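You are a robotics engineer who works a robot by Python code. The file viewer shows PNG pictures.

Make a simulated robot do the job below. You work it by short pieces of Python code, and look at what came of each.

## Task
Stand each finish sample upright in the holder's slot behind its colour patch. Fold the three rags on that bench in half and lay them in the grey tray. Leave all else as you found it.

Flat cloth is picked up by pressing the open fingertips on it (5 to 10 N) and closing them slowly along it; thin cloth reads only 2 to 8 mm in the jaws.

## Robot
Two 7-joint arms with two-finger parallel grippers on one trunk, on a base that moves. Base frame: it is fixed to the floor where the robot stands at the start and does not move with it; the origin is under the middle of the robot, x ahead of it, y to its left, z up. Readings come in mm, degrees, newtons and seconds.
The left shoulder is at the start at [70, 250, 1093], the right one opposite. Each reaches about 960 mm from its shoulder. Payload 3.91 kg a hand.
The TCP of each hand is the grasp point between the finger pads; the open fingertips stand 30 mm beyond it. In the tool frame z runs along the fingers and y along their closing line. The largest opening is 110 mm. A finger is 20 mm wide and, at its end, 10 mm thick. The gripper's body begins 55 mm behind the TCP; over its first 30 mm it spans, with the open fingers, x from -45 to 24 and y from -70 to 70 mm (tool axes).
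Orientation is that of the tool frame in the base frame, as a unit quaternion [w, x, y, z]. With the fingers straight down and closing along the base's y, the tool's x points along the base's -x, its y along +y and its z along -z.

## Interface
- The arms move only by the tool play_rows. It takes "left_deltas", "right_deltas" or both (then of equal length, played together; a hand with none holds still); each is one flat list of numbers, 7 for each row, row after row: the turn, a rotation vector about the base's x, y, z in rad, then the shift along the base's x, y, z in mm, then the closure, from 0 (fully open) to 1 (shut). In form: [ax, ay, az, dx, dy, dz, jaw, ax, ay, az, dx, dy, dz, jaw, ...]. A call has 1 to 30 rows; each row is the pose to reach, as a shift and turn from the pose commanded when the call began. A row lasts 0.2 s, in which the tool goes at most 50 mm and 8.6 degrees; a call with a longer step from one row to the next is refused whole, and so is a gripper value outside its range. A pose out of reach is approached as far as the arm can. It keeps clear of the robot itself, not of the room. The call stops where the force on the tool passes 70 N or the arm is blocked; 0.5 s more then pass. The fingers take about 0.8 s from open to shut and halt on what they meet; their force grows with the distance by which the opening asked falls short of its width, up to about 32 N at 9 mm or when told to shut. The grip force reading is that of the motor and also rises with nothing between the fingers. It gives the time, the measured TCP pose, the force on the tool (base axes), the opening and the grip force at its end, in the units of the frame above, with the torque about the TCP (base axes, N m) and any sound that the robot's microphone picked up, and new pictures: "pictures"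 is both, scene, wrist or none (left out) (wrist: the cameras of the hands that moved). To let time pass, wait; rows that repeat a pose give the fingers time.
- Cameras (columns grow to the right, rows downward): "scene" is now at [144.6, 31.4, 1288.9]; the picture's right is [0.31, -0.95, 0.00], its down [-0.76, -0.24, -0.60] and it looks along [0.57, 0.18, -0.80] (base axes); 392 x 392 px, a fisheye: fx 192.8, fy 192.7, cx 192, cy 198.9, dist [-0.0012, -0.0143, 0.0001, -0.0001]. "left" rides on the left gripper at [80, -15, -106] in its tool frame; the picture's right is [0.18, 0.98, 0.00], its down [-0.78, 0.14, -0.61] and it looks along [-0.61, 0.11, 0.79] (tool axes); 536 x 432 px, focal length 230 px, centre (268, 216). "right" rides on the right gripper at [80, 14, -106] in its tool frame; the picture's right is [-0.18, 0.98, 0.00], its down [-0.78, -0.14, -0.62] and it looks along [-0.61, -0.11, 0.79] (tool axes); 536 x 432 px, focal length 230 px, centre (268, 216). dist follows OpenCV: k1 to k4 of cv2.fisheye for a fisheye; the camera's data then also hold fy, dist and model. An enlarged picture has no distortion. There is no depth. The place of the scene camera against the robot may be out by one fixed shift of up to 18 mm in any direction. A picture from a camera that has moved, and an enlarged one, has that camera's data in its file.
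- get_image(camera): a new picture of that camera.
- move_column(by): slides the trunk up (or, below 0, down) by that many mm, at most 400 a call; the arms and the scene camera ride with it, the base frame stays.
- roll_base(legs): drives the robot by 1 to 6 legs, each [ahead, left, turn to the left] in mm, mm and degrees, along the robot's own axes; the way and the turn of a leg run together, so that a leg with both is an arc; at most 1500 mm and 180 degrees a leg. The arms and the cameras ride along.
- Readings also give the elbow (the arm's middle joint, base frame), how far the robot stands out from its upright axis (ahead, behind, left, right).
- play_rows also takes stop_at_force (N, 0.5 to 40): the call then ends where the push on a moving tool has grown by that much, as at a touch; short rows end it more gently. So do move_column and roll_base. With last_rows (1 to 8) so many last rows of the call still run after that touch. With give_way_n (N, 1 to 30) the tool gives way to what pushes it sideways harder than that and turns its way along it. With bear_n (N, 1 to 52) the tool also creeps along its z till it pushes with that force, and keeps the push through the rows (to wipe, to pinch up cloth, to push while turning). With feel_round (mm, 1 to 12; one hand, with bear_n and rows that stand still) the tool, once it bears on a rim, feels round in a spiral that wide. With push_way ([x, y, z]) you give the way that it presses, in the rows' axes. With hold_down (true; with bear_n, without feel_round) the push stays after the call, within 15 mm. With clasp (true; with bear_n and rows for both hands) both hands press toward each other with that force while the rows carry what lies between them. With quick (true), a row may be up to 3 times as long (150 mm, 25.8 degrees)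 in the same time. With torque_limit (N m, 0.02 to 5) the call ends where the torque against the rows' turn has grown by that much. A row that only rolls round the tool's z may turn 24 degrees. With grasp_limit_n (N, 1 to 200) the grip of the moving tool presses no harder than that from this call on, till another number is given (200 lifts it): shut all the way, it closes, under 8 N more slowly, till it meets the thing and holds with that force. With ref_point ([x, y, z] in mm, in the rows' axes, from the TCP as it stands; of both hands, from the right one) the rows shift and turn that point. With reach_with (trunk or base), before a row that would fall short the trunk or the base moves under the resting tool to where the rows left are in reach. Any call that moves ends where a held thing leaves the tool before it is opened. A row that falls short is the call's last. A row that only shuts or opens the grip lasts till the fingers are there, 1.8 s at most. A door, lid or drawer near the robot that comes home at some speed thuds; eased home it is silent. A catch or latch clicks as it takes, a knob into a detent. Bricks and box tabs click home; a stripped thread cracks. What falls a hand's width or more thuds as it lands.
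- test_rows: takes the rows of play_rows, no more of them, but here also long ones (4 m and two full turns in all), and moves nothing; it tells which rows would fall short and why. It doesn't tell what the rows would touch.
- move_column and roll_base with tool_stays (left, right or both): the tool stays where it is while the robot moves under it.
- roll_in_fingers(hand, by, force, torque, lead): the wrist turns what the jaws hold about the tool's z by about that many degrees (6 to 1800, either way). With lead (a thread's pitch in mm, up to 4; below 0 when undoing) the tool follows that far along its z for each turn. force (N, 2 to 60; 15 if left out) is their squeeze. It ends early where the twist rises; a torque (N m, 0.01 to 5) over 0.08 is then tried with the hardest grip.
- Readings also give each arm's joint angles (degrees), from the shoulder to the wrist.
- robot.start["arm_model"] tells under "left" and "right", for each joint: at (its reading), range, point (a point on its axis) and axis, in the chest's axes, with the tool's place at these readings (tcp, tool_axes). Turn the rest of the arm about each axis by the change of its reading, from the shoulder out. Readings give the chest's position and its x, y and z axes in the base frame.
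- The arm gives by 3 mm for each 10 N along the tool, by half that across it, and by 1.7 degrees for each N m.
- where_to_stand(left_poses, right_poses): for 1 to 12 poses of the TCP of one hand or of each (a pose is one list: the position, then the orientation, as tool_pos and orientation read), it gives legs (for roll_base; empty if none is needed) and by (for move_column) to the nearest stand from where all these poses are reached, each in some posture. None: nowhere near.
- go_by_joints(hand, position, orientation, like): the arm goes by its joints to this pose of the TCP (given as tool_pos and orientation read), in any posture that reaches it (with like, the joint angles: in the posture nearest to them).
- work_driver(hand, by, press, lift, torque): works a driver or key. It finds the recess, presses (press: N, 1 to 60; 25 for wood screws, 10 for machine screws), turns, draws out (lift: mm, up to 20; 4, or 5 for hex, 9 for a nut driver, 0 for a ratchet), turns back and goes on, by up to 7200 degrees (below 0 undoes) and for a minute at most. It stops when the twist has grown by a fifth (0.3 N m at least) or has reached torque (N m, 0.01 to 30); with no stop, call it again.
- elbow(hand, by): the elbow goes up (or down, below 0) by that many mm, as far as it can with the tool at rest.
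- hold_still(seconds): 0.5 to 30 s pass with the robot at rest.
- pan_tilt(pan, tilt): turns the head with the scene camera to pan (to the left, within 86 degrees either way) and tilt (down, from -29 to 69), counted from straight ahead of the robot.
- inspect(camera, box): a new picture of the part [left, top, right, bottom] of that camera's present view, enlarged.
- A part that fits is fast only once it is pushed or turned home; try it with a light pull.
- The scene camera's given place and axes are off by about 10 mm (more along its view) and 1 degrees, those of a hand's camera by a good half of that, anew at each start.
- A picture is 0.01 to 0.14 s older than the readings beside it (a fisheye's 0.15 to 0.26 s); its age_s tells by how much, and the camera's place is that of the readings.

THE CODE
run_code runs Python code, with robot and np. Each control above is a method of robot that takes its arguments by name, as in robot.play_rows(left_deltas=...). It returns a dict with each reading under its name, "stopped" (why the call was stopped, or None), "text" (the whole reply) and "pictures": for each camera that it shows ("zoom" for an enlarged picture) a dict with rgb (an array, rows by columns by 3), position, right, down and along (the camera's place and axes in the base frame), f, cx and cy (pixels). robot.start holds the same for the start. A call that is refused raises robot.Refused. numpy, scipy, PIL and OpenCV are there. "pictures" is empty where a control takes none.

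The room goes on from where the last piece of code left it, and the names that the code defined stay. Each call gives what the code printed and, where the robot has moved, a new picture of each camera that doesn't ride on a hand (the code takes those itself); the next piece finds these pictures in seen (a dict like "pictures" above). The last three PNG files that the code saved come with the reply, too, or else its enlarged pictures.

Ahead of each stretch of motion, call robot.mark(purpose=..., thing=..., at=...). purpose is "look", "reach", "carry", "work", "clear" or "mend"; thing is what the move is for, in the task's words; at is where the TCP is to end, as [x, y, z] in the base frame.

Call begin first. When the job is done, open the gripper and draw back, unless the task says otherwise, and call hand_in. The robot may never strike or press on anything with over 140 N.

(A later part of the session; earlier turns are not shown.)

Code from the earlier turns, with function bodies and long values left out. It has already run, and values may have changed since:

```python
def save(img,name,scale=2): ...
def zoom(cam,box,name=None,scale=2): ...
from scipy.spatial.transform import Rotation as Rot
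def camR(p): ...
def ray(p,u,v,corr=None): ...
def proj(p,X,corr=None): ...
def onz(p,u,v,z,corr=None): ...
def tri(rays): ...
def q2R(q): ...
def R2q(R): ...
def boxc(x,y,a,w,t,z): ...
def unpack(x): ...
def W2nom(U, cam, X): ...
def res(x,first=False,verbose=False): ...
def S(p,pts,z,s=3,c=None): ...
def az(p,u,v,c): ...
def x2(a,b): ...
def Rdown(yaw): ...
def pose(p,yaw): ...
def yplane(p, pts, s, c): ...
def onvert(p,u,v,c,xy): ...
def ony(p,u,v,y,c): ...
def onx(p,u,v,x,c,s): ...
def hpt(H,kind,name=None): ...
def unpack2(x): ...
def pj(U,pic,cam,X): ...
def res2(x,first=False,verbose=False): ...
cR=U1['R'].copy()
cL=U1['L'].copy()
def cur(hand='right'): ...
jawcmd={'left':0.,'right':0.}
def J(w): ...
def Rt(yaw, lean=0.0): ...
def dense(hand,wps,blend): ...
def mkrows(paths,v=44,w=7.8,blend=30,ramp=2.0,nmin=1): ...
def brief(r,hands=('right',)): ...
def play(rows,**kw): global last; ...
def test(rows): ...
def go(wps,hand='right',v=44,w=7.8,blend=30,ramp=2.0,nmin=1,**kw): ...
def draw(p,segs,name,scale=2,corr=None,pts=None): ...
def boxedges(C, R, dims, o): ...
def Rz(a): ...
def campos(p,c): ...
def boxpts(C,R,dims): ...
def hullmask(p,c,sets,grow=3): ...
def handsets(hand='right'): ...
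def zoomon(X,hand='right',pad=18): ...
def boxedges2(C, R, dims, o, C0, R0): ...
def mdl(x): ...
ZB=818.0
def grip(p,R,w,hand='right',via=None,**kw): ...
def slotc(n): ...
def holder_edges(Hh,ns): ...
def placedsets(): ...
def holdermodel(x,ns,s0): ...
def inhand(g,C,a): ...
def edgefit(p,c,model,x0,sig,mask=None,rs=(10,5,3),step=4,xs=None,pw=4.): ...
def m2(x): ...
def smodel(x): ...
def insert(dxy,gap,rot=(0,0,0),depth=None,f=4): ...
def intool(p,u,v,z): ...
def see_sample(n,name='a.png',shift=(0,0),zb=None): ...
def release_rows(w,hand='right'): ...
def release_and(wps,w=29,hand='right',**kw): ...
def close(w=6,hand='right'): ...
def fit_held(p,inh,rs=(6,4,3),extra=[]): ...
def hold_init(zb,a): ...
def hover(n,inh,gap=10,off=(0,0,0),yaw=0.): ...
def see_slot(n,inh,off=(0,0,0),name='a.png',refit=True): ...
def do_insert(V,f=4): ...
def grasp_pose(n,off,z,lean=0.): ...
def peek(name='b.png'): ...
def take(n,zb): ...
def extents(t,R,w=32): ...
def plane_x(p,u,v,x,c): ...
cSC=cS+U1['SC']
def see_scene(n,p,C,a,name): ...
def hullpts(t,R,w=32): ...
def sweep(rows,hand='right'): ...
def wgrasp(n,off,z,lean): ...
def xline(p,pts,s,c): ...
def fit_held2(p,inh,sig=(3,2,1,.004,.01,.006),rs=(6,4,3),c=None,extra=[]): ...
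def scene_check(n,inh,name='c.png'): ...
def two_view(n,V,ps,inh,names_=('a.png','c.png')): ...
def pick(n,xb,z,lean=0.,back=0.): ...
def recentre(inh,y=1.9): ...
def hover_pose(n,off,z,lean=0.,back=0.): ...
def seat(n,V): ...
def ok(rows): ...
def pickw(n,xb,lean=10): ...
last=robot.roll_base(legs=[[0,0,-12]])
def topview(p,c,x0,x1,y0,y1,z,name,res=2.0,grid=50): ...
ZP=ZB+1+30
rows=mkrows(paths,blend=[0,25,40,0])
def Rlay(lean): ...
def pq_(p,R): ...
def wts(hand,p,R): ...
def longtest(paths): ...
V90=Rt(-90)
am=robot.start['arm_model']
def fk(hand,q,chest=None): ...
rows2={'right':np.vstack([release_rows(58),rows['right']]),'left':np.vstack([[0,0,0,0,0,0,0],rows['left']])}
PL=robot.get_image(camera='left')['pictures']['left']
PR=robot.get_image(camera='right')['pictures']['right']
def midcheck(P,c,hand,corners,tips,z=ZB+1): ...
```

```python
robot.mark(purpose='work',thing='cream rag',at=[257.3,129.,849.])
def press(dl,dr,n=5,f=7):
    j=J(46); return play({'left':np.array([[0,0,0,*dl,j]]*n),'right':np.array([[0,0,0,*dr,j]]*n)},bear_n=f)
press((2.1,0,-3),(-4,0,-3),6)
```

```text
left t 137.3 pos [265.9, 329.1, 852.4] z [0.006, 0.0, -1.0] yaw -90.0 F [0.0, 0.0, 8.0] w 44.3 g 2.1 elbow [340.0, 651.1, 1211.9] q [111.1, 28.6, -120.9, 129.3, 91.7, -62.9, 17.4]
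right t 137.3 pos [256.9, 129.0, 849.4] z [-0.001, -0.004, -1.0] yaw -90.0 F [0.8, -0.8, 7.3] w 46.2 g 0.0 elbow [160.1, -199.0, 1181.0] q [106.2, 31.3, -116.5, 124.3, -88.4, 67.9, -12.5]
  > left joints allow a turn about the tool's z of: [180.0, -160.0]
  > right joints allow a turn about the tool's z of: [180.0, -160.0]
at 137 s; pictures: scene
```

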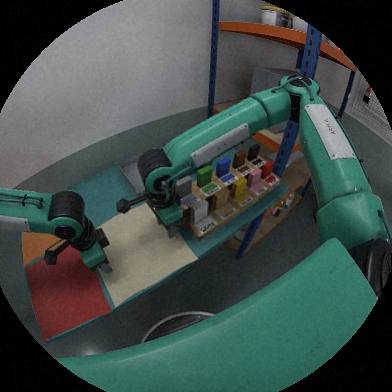

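```python
def pinch(f=7,n=9):
    js=list(np.linspace(J(46),1,n+1)[1:])+[1,1]
    R_=np.array([[0,0,0,0,0,0,j] for j in js]); return play({'left':R_,'right':R_.copy()},bear_n=f)
pinch()
def hands(a='a.png',b='b.png',s=2):
    global PL,PR
    PL=robot.get_image(camera='left')['pictures']['left']; PR=robot.get_image(camera='right')['pictures']['right']
    save(PL['rgb'],a,s); save(PR['rgb'],b,s)
hands()
Zc=zoom('scene',[65,175,215,315],'c.png',3)
```

```text
left t 141.7 pos [266.8, 329.2, 852.5] z [0.003, 0.003, -1.0] yaw -90.2 F [3.5, 0.4, 5.7] w 2.1 g 32.3 elbow [339.9, 650.2, 1212.0] q [111.0, 28.5, -120.7, 129.1, 91.9, -63.2, 17.2]
right t 141.7 pos [257.0, 129.2, 849.3] z [-0.0, -0.003, -1.0] yaw -90.2 F [0.2, -2.1, 7.7] w 2.2 g 29.9 elbow [160.2, -200.0, 1181.0] q [106.1, 31.4, -116.3, 124.4, -88.6, 67.9, -12.2]
  > left joints allow a turn about the tool's z of: [180.0, -160.0]
  > right joints allow a turn about the tool's z of: [180.0, -160.0]
at 142 s; pictures: scene, a.png, b.png, c.png
```

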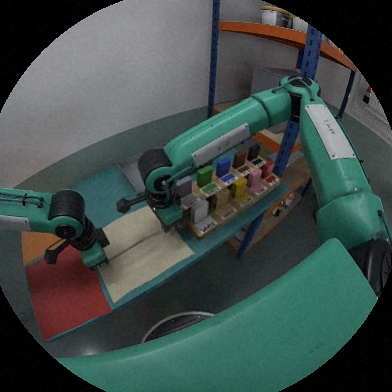

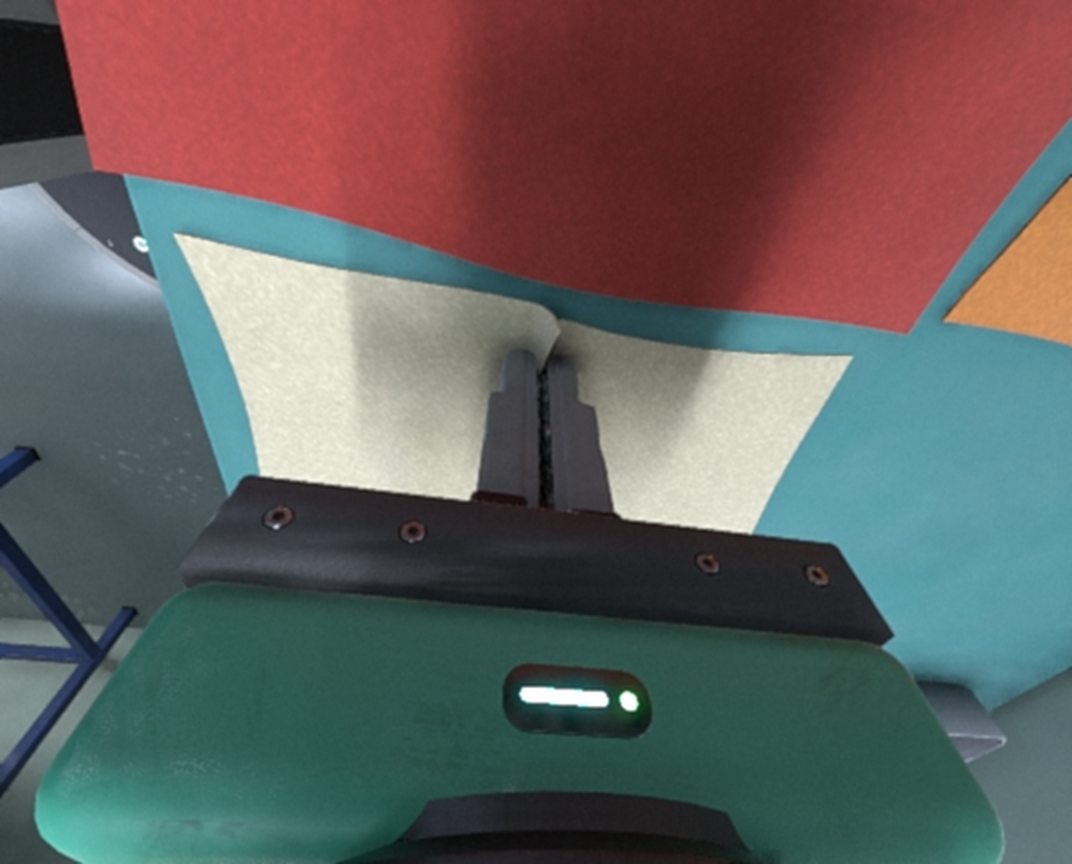

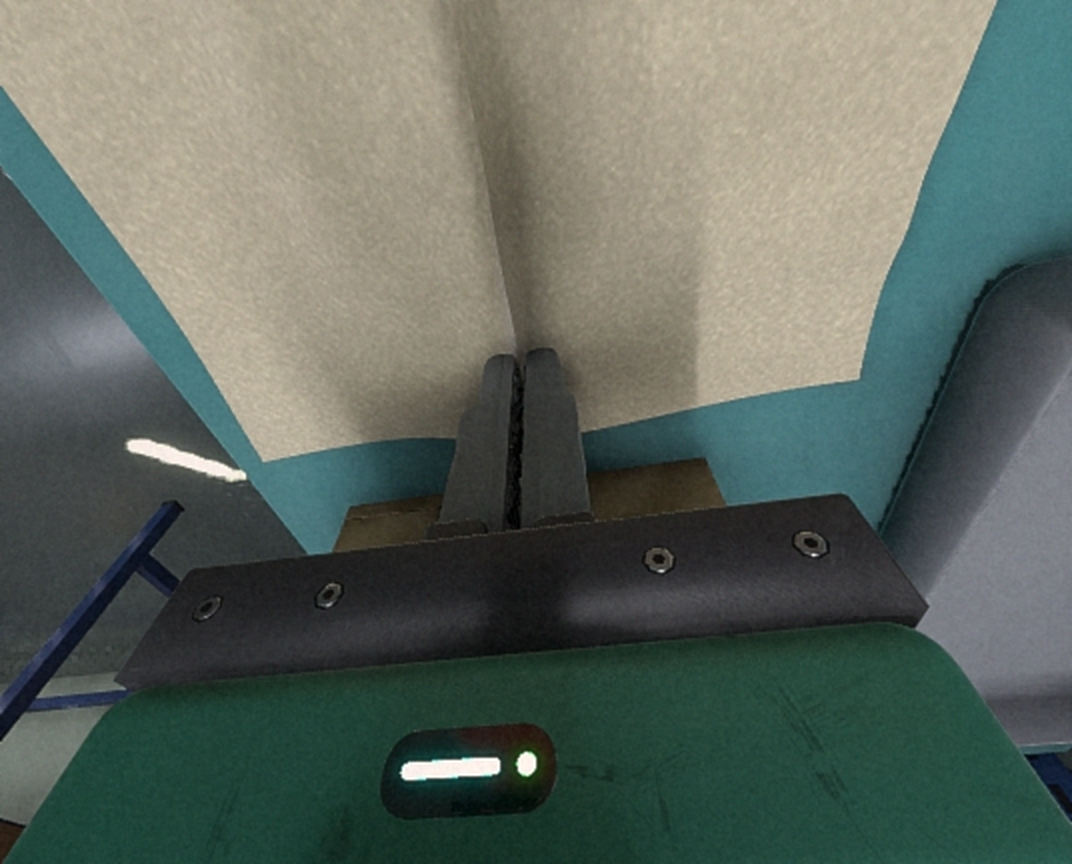

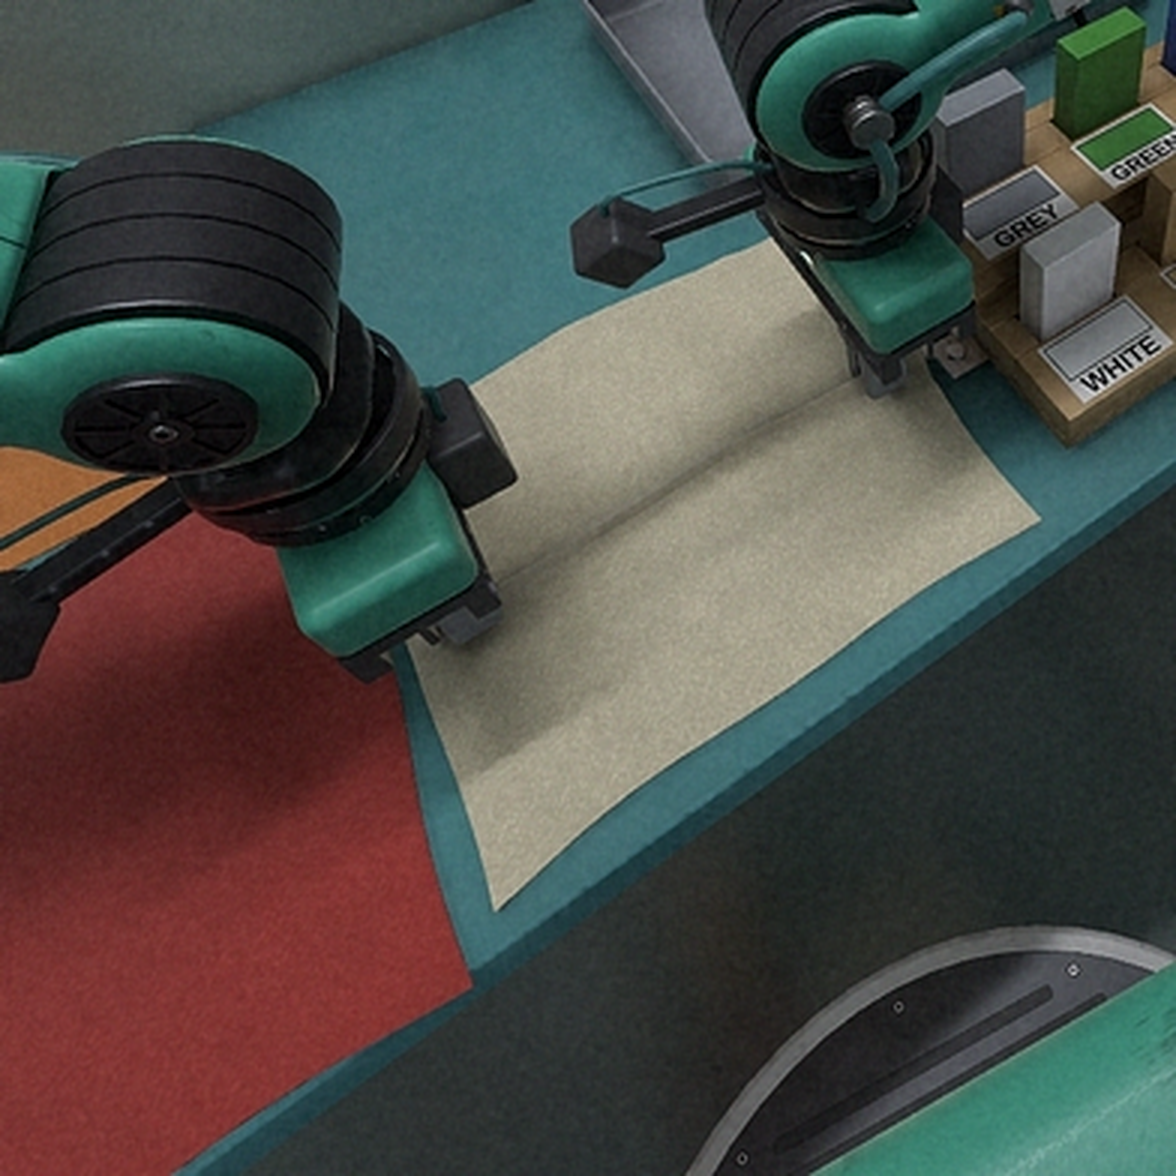

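```python
def both(wps,v=25,w=6,blend=30,ramp=2,**kw):
    # wps: (shift of both hands from now, orientation or None)
    (tl,Rl),(tr,Rr)=cur('left'),cur('right')
    return mkrows({'left':[(tl+np.array(d),R_,None) for d,R_ in wps],'right':[(tr+np.array(d),R_,None) for d,R_ in wps]},v=v,w=w,blend=blend,ramp=ramp)
rows=both([((0,0,40),None),((25,8,160),None)],v=20); assert ok(rows)
robot.mark(purpose='work',thing='cream rag',at=[282,137,1009])
play(rows)
hands()
Zc=zoom('scene',[60,140,230,310],'c.png',3)
```

```text
every row is in reach
left t 144.5 pos [291.1, 337.3, 1009.6] z [-0.004, 0.001, -1.0] yaw -90.0 F [0.1, -1.1, 0.3] w 2.1 g 31.9 elbow [292.9, 701.1, 1275.8] q [124.2, 35.2, -108.6, 124.4, 114.4, -77.2, 3.7]
right t 144.5 pos [282.1, 136.7, 1007.0] z [-0.0, -0.003, -1.0] yaw -90.2 F [0.4, 0.5, 0.0] w 2.2 g 30.0 elbow [129.1, -197.1, 1251.9] q [118.2, 32.3, -104.2, 118.1, -68.5, 80.6, -20.7]
  > left joints allow a turn about the tool's z of: [180.0, -200.0]
  > right joints allow a turn about the tool's z of: [220.0, -150.0]
at 146 s; pictures: scene, a.png, b.png, c.png
```

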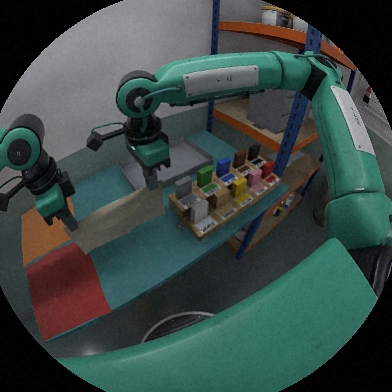

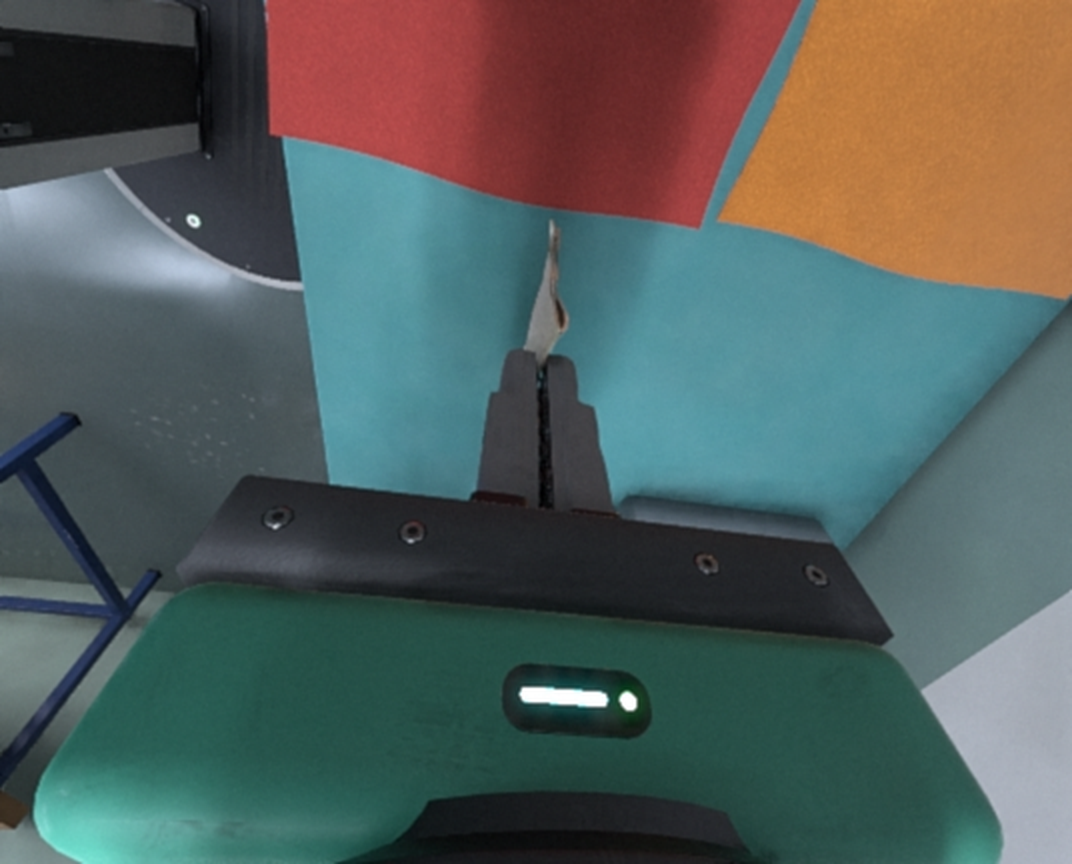

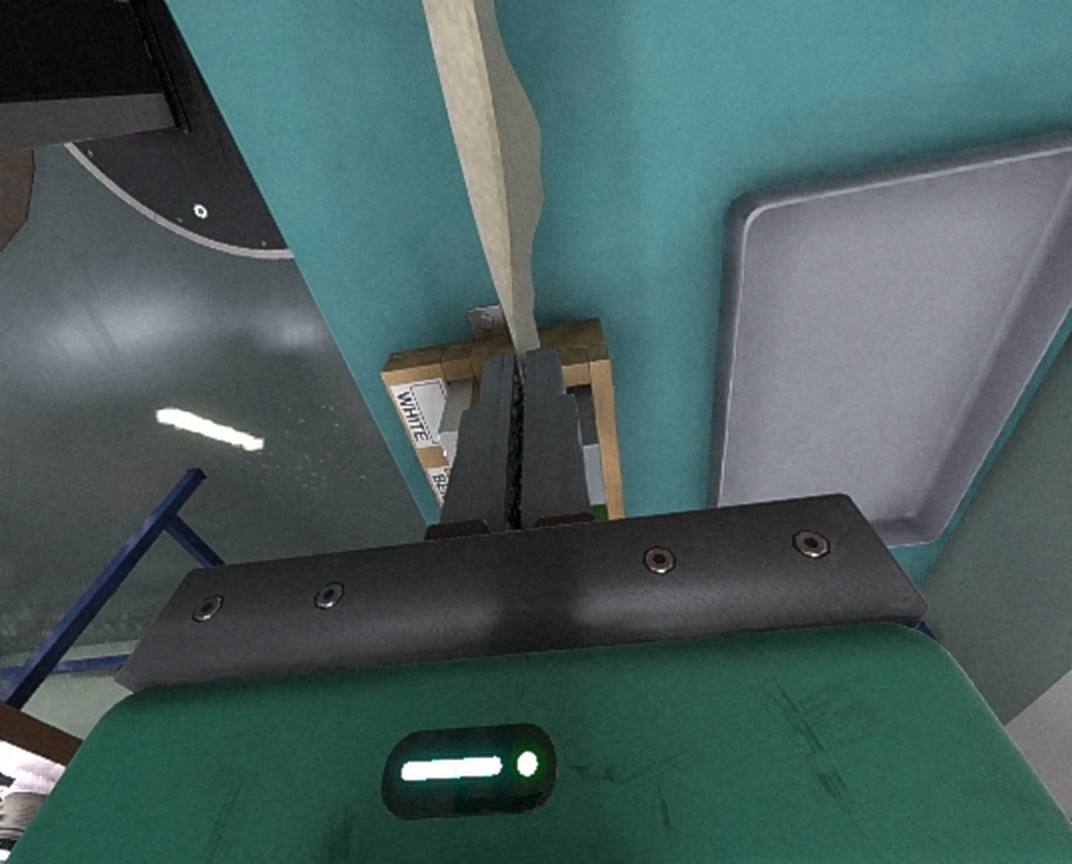

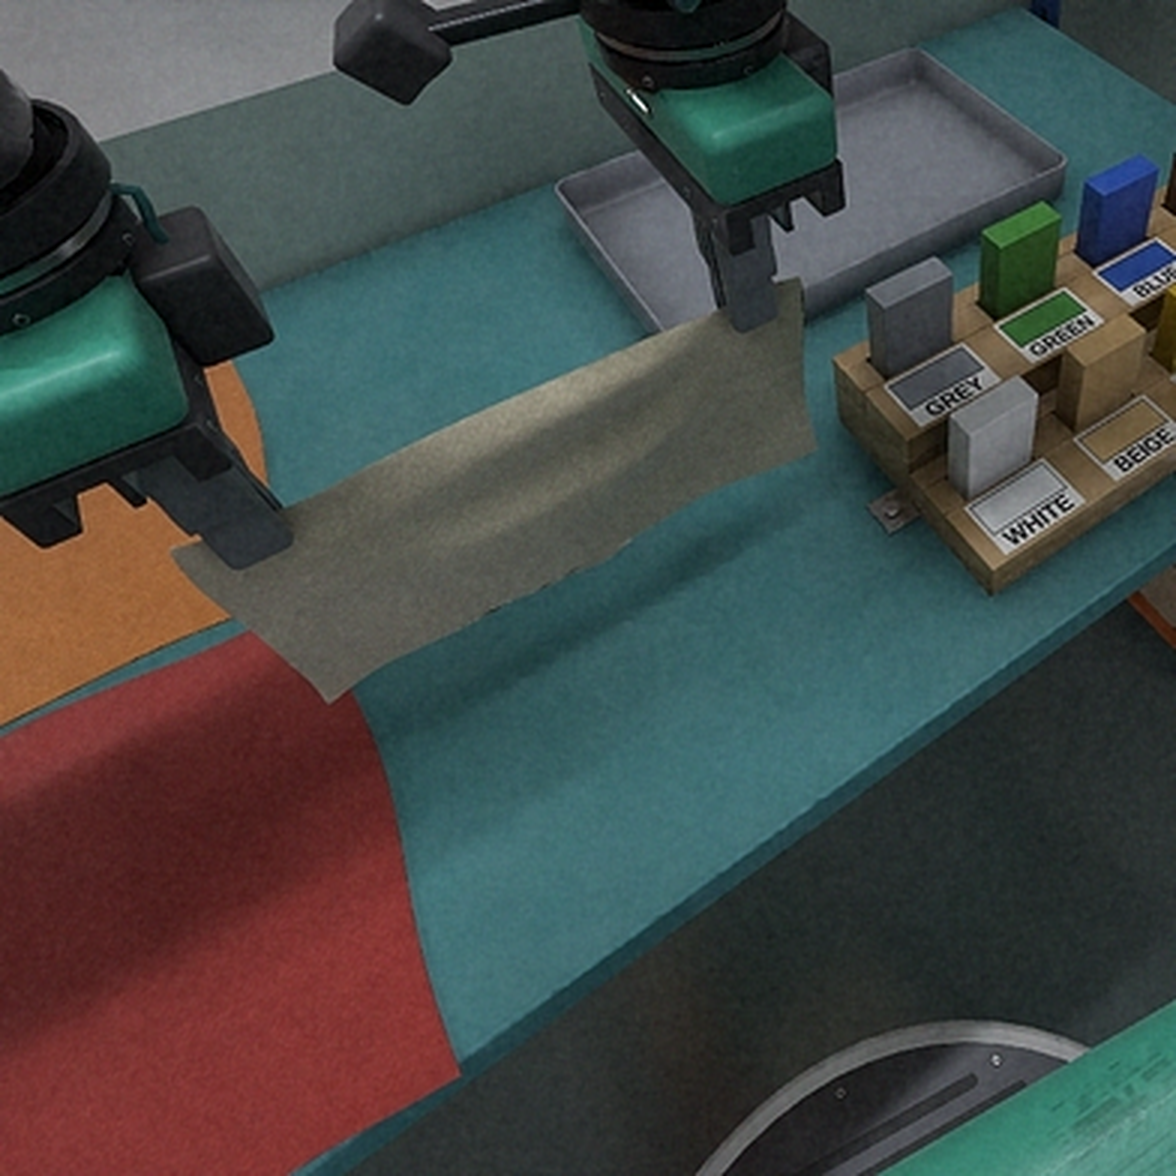

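```python
print('bottom',plane_x(Zc,331/3,703/3,291,cSC),plane_x(Zc,816/3,452/3,283,cSC),'top',plane_x(Zc,170/3,552/3,291,cSC),plane_x(Zc,802/3,279/3,283,cSC))
print('rim',S(Zc,[(552,184),(918,44),(1072,160)],848,3,cSC))
print('rim R',S(PR,[(748,212),(718,500),(935,545),(1072,140)],849,2,cR))
print('floor R',S(PR,[(915,515),(1050,200)],822,2,cR))
```

```text
bottom [291.  363.5 856.7] [283.  116.1 855.9] top [291.  360.9 983.1] [283.  109.7 980.8]
rim [[ 601.9  140.8  848. ]
 [ 603.6 -179.2  848. ]
 [ 406.  -177.9  848. ]]
rim R [[ 401.   136.9  849. ]
 [ 400.2  -86.   849. ]
 [ 598.5 -183.   849. ]
 [ 551.9  142.4  849. ]]
floor R [[ 594.6 -172.2  822. ]
 [ 581.4  104.5  822. ]]
at 146 s; pictures: none, as the robot has not moved
```

```python
def tippath(wps,dzl=2.7,ysep=None,**kw):
    # wps: (x, y of the right fingertips, z of the right fingertips, lean); the left hand keeps its distance
    (tl,Rl),(tr,Rr)=cur('left'),cur('right'); d=(tl+30*Rl[:,2])-(tr+30*Rr[:,2]); dist=np.hypot(d[0],d[1]) if ysep is None else ysep
    P={'left':[],'right':[]}
    for x,y,z,le in wps:
        R=Rlay(le); p=np.array([x,y,z],float)-30*R[:,2]
        P['right'].append((p,R,None)); P['left'].append((p+[0,dist,dzl],R,None))
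    return mkrows(P,**kw)
rows=tippath([(440,118,994,6),(580,-119,992,14),(583,-119,978,14)],v=32,w=5,blend=[0,70,10,0],ramp=3); print(len(rows['left'])); sweep(rows['right']); sweep(rows['left'],'left'); assert ok(rows)
robot.mark(purpose='carry',thing='cream rag',at=[443,-119,856])
play(rows)
hands()
Zc=zoom('scene',[100,70,240,210],'c.png',3)
```

```text
17
fing xmax 593.0 ymin -130.0 zmin 976.0 end [ 593. -130.  976.]
body xmax 621.0 ymin -165.0 zmin 1046.0 end [ 621. -165. 1046.]
cam xmax 586.0 ymin -54.0 zmin 1097.0 end [ 586.  -54. 1097.]
wrist xmax 585.0 ymin -174.0 zmin 1136.0 end [ 585. -174. 1136.]
fing xmax 593.0 ymin 71.0 zmin 978.0 end [593.  71. 978.]
body xmax 621.0 ymin 36.0 zmin 1049.0 end [ 621.   36. 1049.]
cam xmax 586.0 ymin 147.0 zmin 1100.0 end [ 586.  147. 1100.]
wrist xmax 585.0 ymin 27.0 zmin 1139.0 end [ 585.   27. 1139.]
every row is in reach
left t 150.2 pos [575.3, 82.0, 1009.8] z [0.244, 0.0, -0.97] yaw -90.0 F [-0.2, -0.4, 0.5] w 2.1 g 31.5 elbow [326.8, 399.1, 1202.1] q [107.1, -7.8, -109.0, 44.3, 104.3, -80.9, -28.0]
right t 150.2 pos [575.6, -118.2, 1006.8] z [0.239, 0.001, -0.971] yaw -89.7 F [0.4, 0.2, -0.4] w 2.2 g 30.2 elbow [162.9, -194.8, 1184.9] q [105.9, 30.7, -105.3, 59.8, -78.6, 77.4, -74.6]
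  > left joints allow a turn about the tool's z of: [140.0, -200.0]
  > right joints allow a turn about the tool's z of: [250.0, -90.0]
at 151 s; pictures: scene, a.png, b.png, c.png
```

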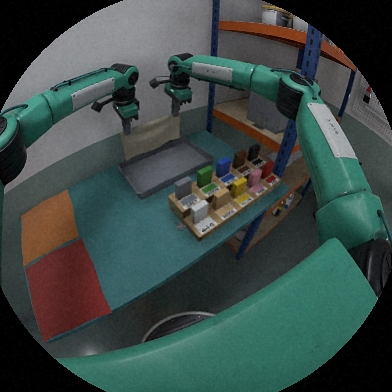

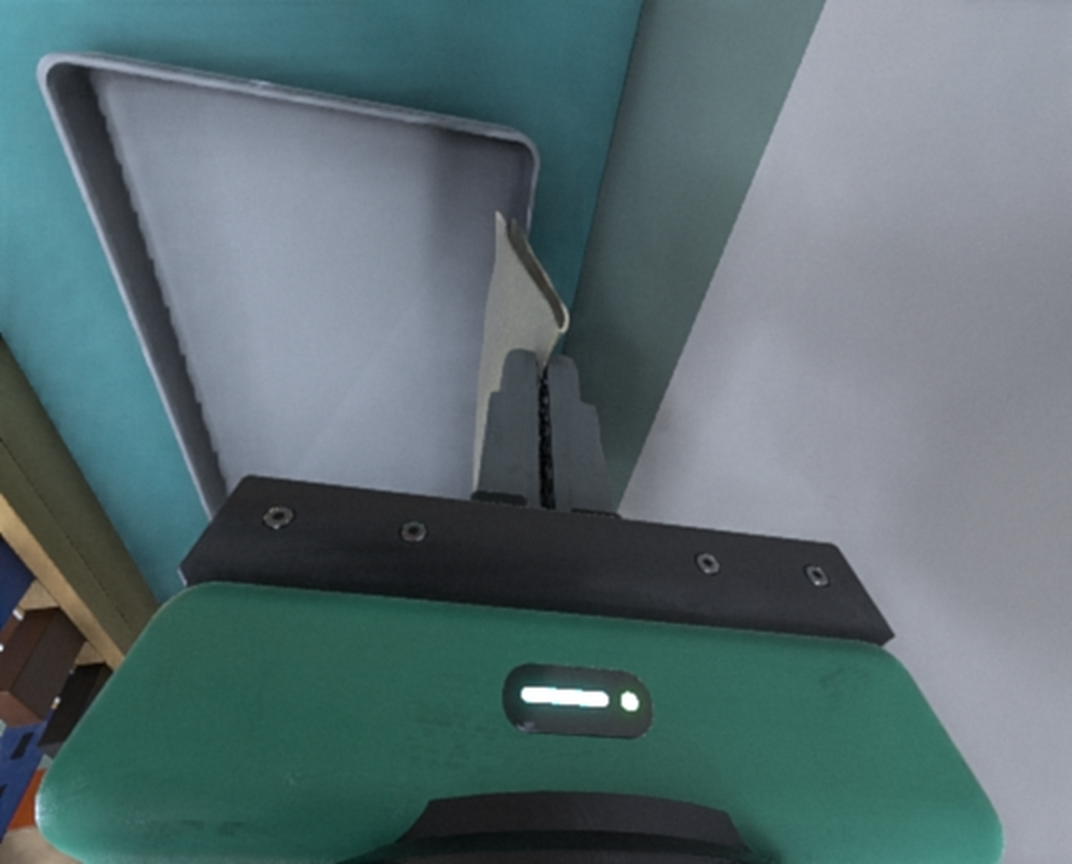

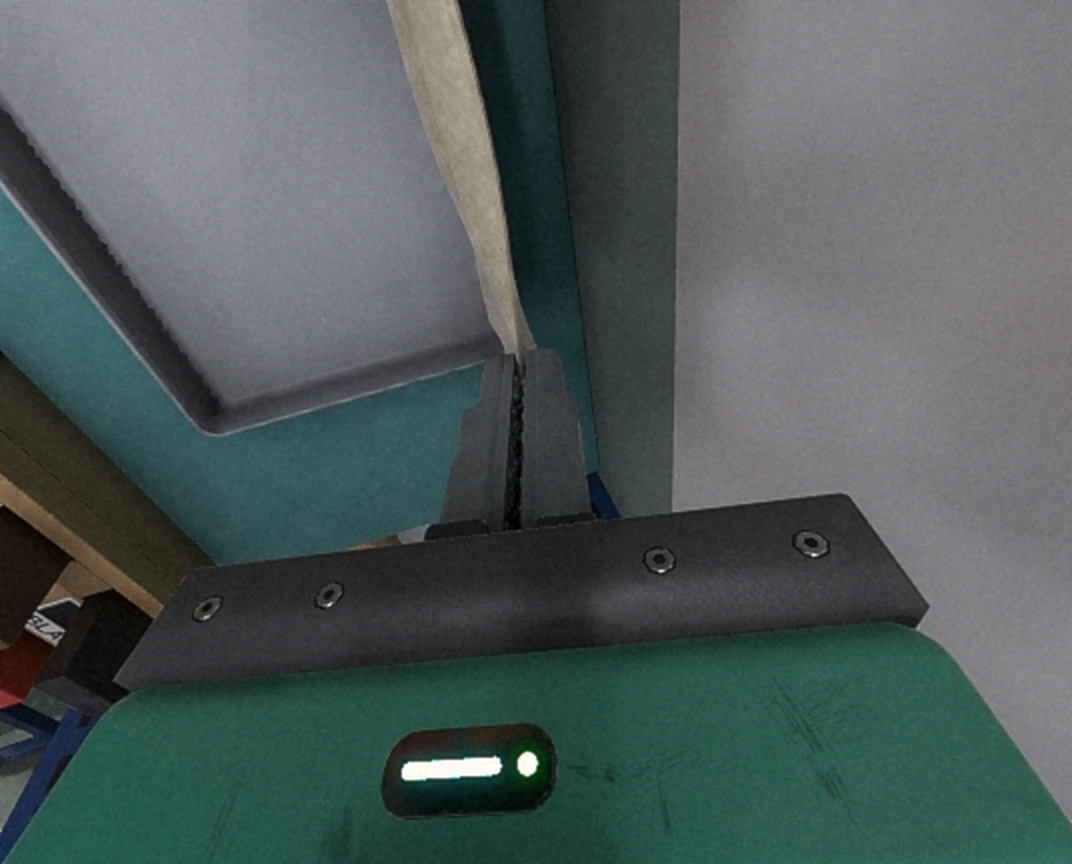

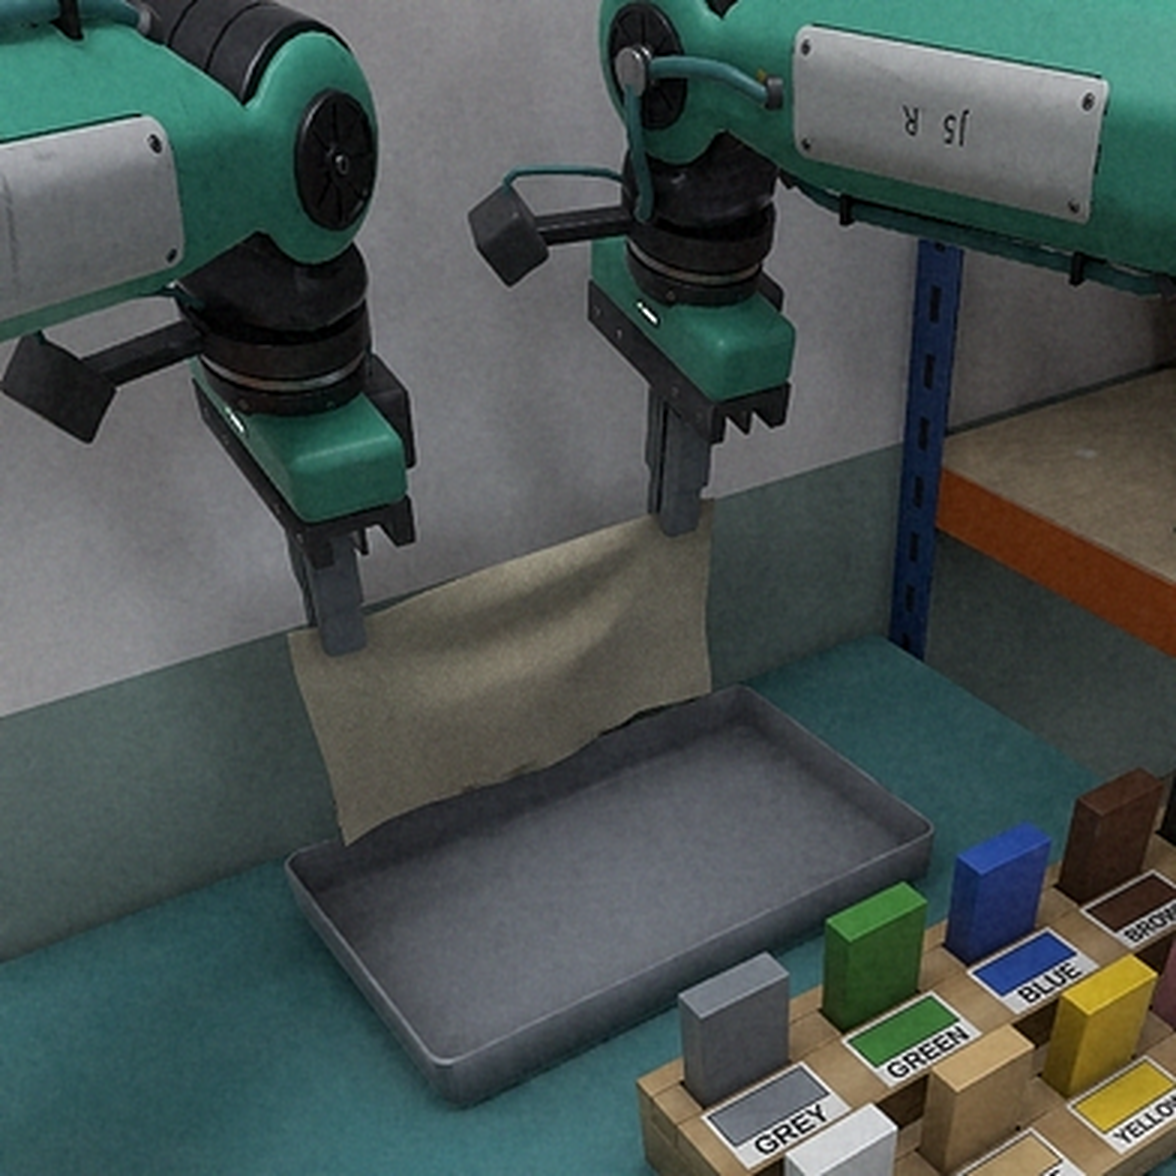

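```python
rows=tippath([(576,-119,953,16),(556,-119,935,19),(500,-119,886,24),(449,-119,831,28)],v=14,w=5,blend=[0,12,20,40,0],ramp=2); print(len(rows['left'])); sweep(rows['right']); assert ok(rows)
t0,R0=cur(); r_=rows['right'][-1]; extents(t0+r_[3:6],Rot.from_rotvec(r_[:3]).as_matrix()@R0,24)
play(rows)
hands()
Zc=zoom('scene',[105,100,225,220],'c.png',3)
```

```text
17
fing xmax 592.0 ymin -130.0 zmin 826.0 end [ 458. -130.  826.]
body xmax 619.0 ymin -165.0 zmin 878.0 end [ 462. -165.  878.]
cam xmax 584.0 ymin -54.0 zmin 939.0 end [421. -54. 939.]
wrist xmax 583.0 ymin -174.0 zmin 970.0 end [ 401. -174.  970.]
every row is in reach
   fing [385.0, -130.0, 821.0] [468.0, -108.0, 919.0]
   body [331.0, -165.0, 878.0] [462.0, -94.0, 982.0]
   cam [367.0, -54.0, 939.0] [421.0, -12.0, 995.0]
   wrist [291.0, -174.0, 970.0] [401.0, -64.0, 1080.0]
left t 154.5 pos [434.8, 81.5, 860.1] z [0.468, -0.002, -0.884] yaw -90.2 F [-0.3, -0.7, 1.2] w 2.1 g 32.2 elbow [326.1, 407.1, 1212.1] q [109.4, -6.9, -122.8, 84.5, 84.4, -63.2, 15.9]
right t 154.5 pos [434.6, -118.5, 857.7] z [0.475, 0.005, -0.88] yaw -90.2 F [0.3, 1.3, -0.1] w 2.2 g 30.4 elbow [37.2, -300.8, 1132.1] q [101.6, 55.2, -114.9, 103.5, -107.2, 51.2, -45.9]
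  > left joints allow a turn about the tool's z of: [180.0, -160.0]
  > right joints allow a turn about the tool's z of: [220.0, -130.0]
at 155 s; pictures: scene, a.png, b.png, c.png
```

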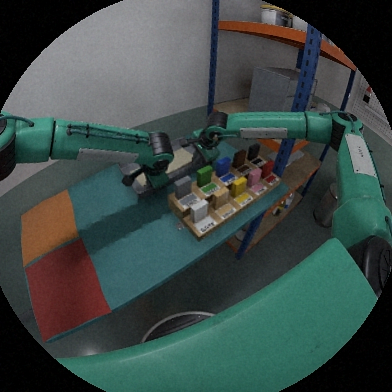

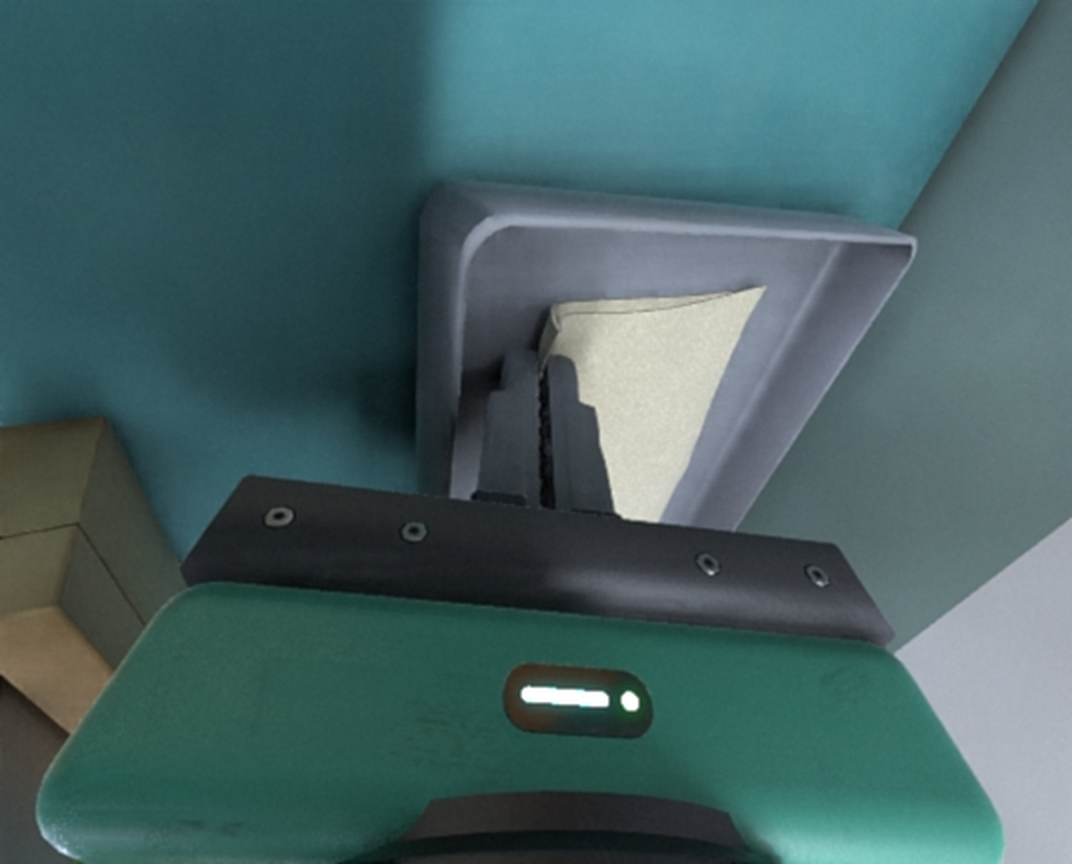

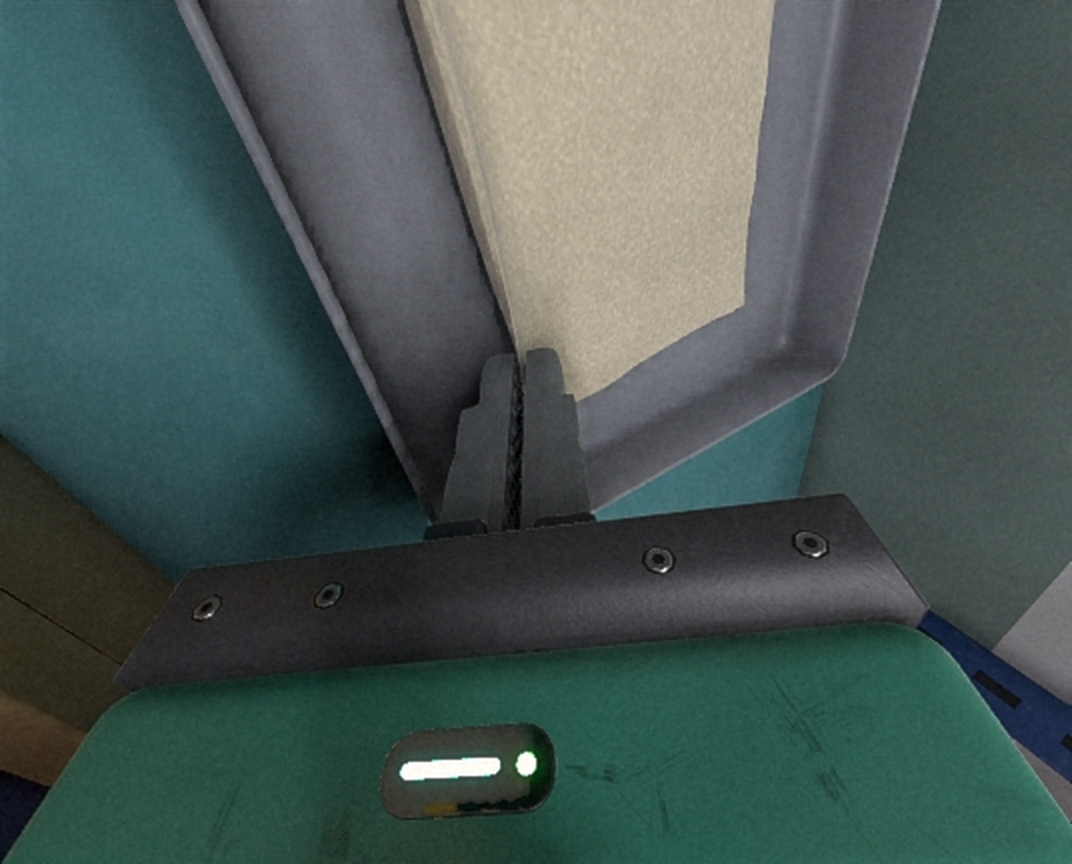

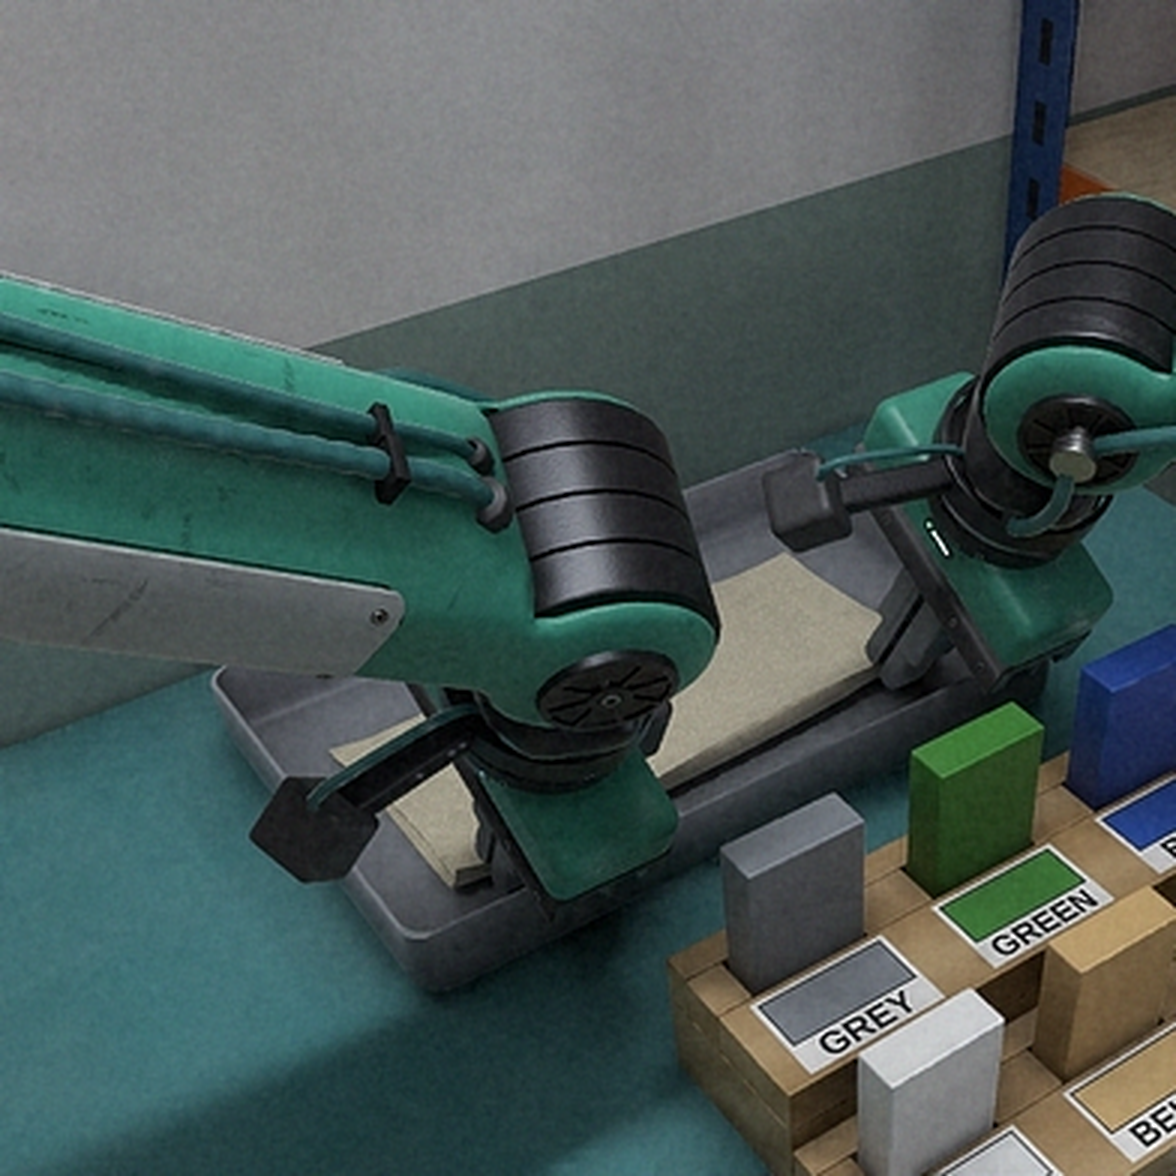

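```python
def letgo():
    pre=np.array([[0,0,0,0,0,1,J(10)],[0,0,0,-1,0,4,J(20)],[0,0,0,-2,0,7,J(22)]])
    jawcmd['left']=jawcmd['right']=J(22)
    (tl,Rl),(tr,Rr)=cur('left'),cur('right')
    rows=mkrows({h:[(t_+[-2,0,45],R_,None),(t_+[10,20,95],Rlay(14),J(40))] for h,t_,R_ in(('left',tl,Rl),('right',tr,Rr))},v=32,blend=20)
    rows={h:np.vstack([pre,v[v[:,5]>9]]) for h,v in rows.items()}
    robot.mark(purpose='clear',thing=what,at=(tr+[10,20,95]).tolist())
    return play(rows)
what='cream rag'
letgo()
hands()
```

```text
left t 157.7 pos [444.8, 101.4, 955.5] z [0.247, 0.001, -0.969] yaw -89.8 F [-0.2, 0.4, 0.9] w 41.3 g 0.1 elbow [331.9, 456.0, 1240.1] q [112.8, 0.4, -112.9, 80.2, 102.3, -72.1, -2.2]
right t 157.7 pos [444.5, -98.6, 952.4] z [0.241, 0.0, -0.97] yaw -90.0 F [0.2, -0.1, -0.3] w 38.6 g 0.1 elbow [70.9, -272.9, 1183.1] q [110.2, 47.7, -111.6, 94.9, -85.1, 70.8, -56.3]
  > left joints allow a turn about the tool's z of: [170.0, -190.0]
  > right joints allow a turn about the tool's z of: [230.0, -110.0]
at 158 s; pictures: scene, a.png, b.png
```

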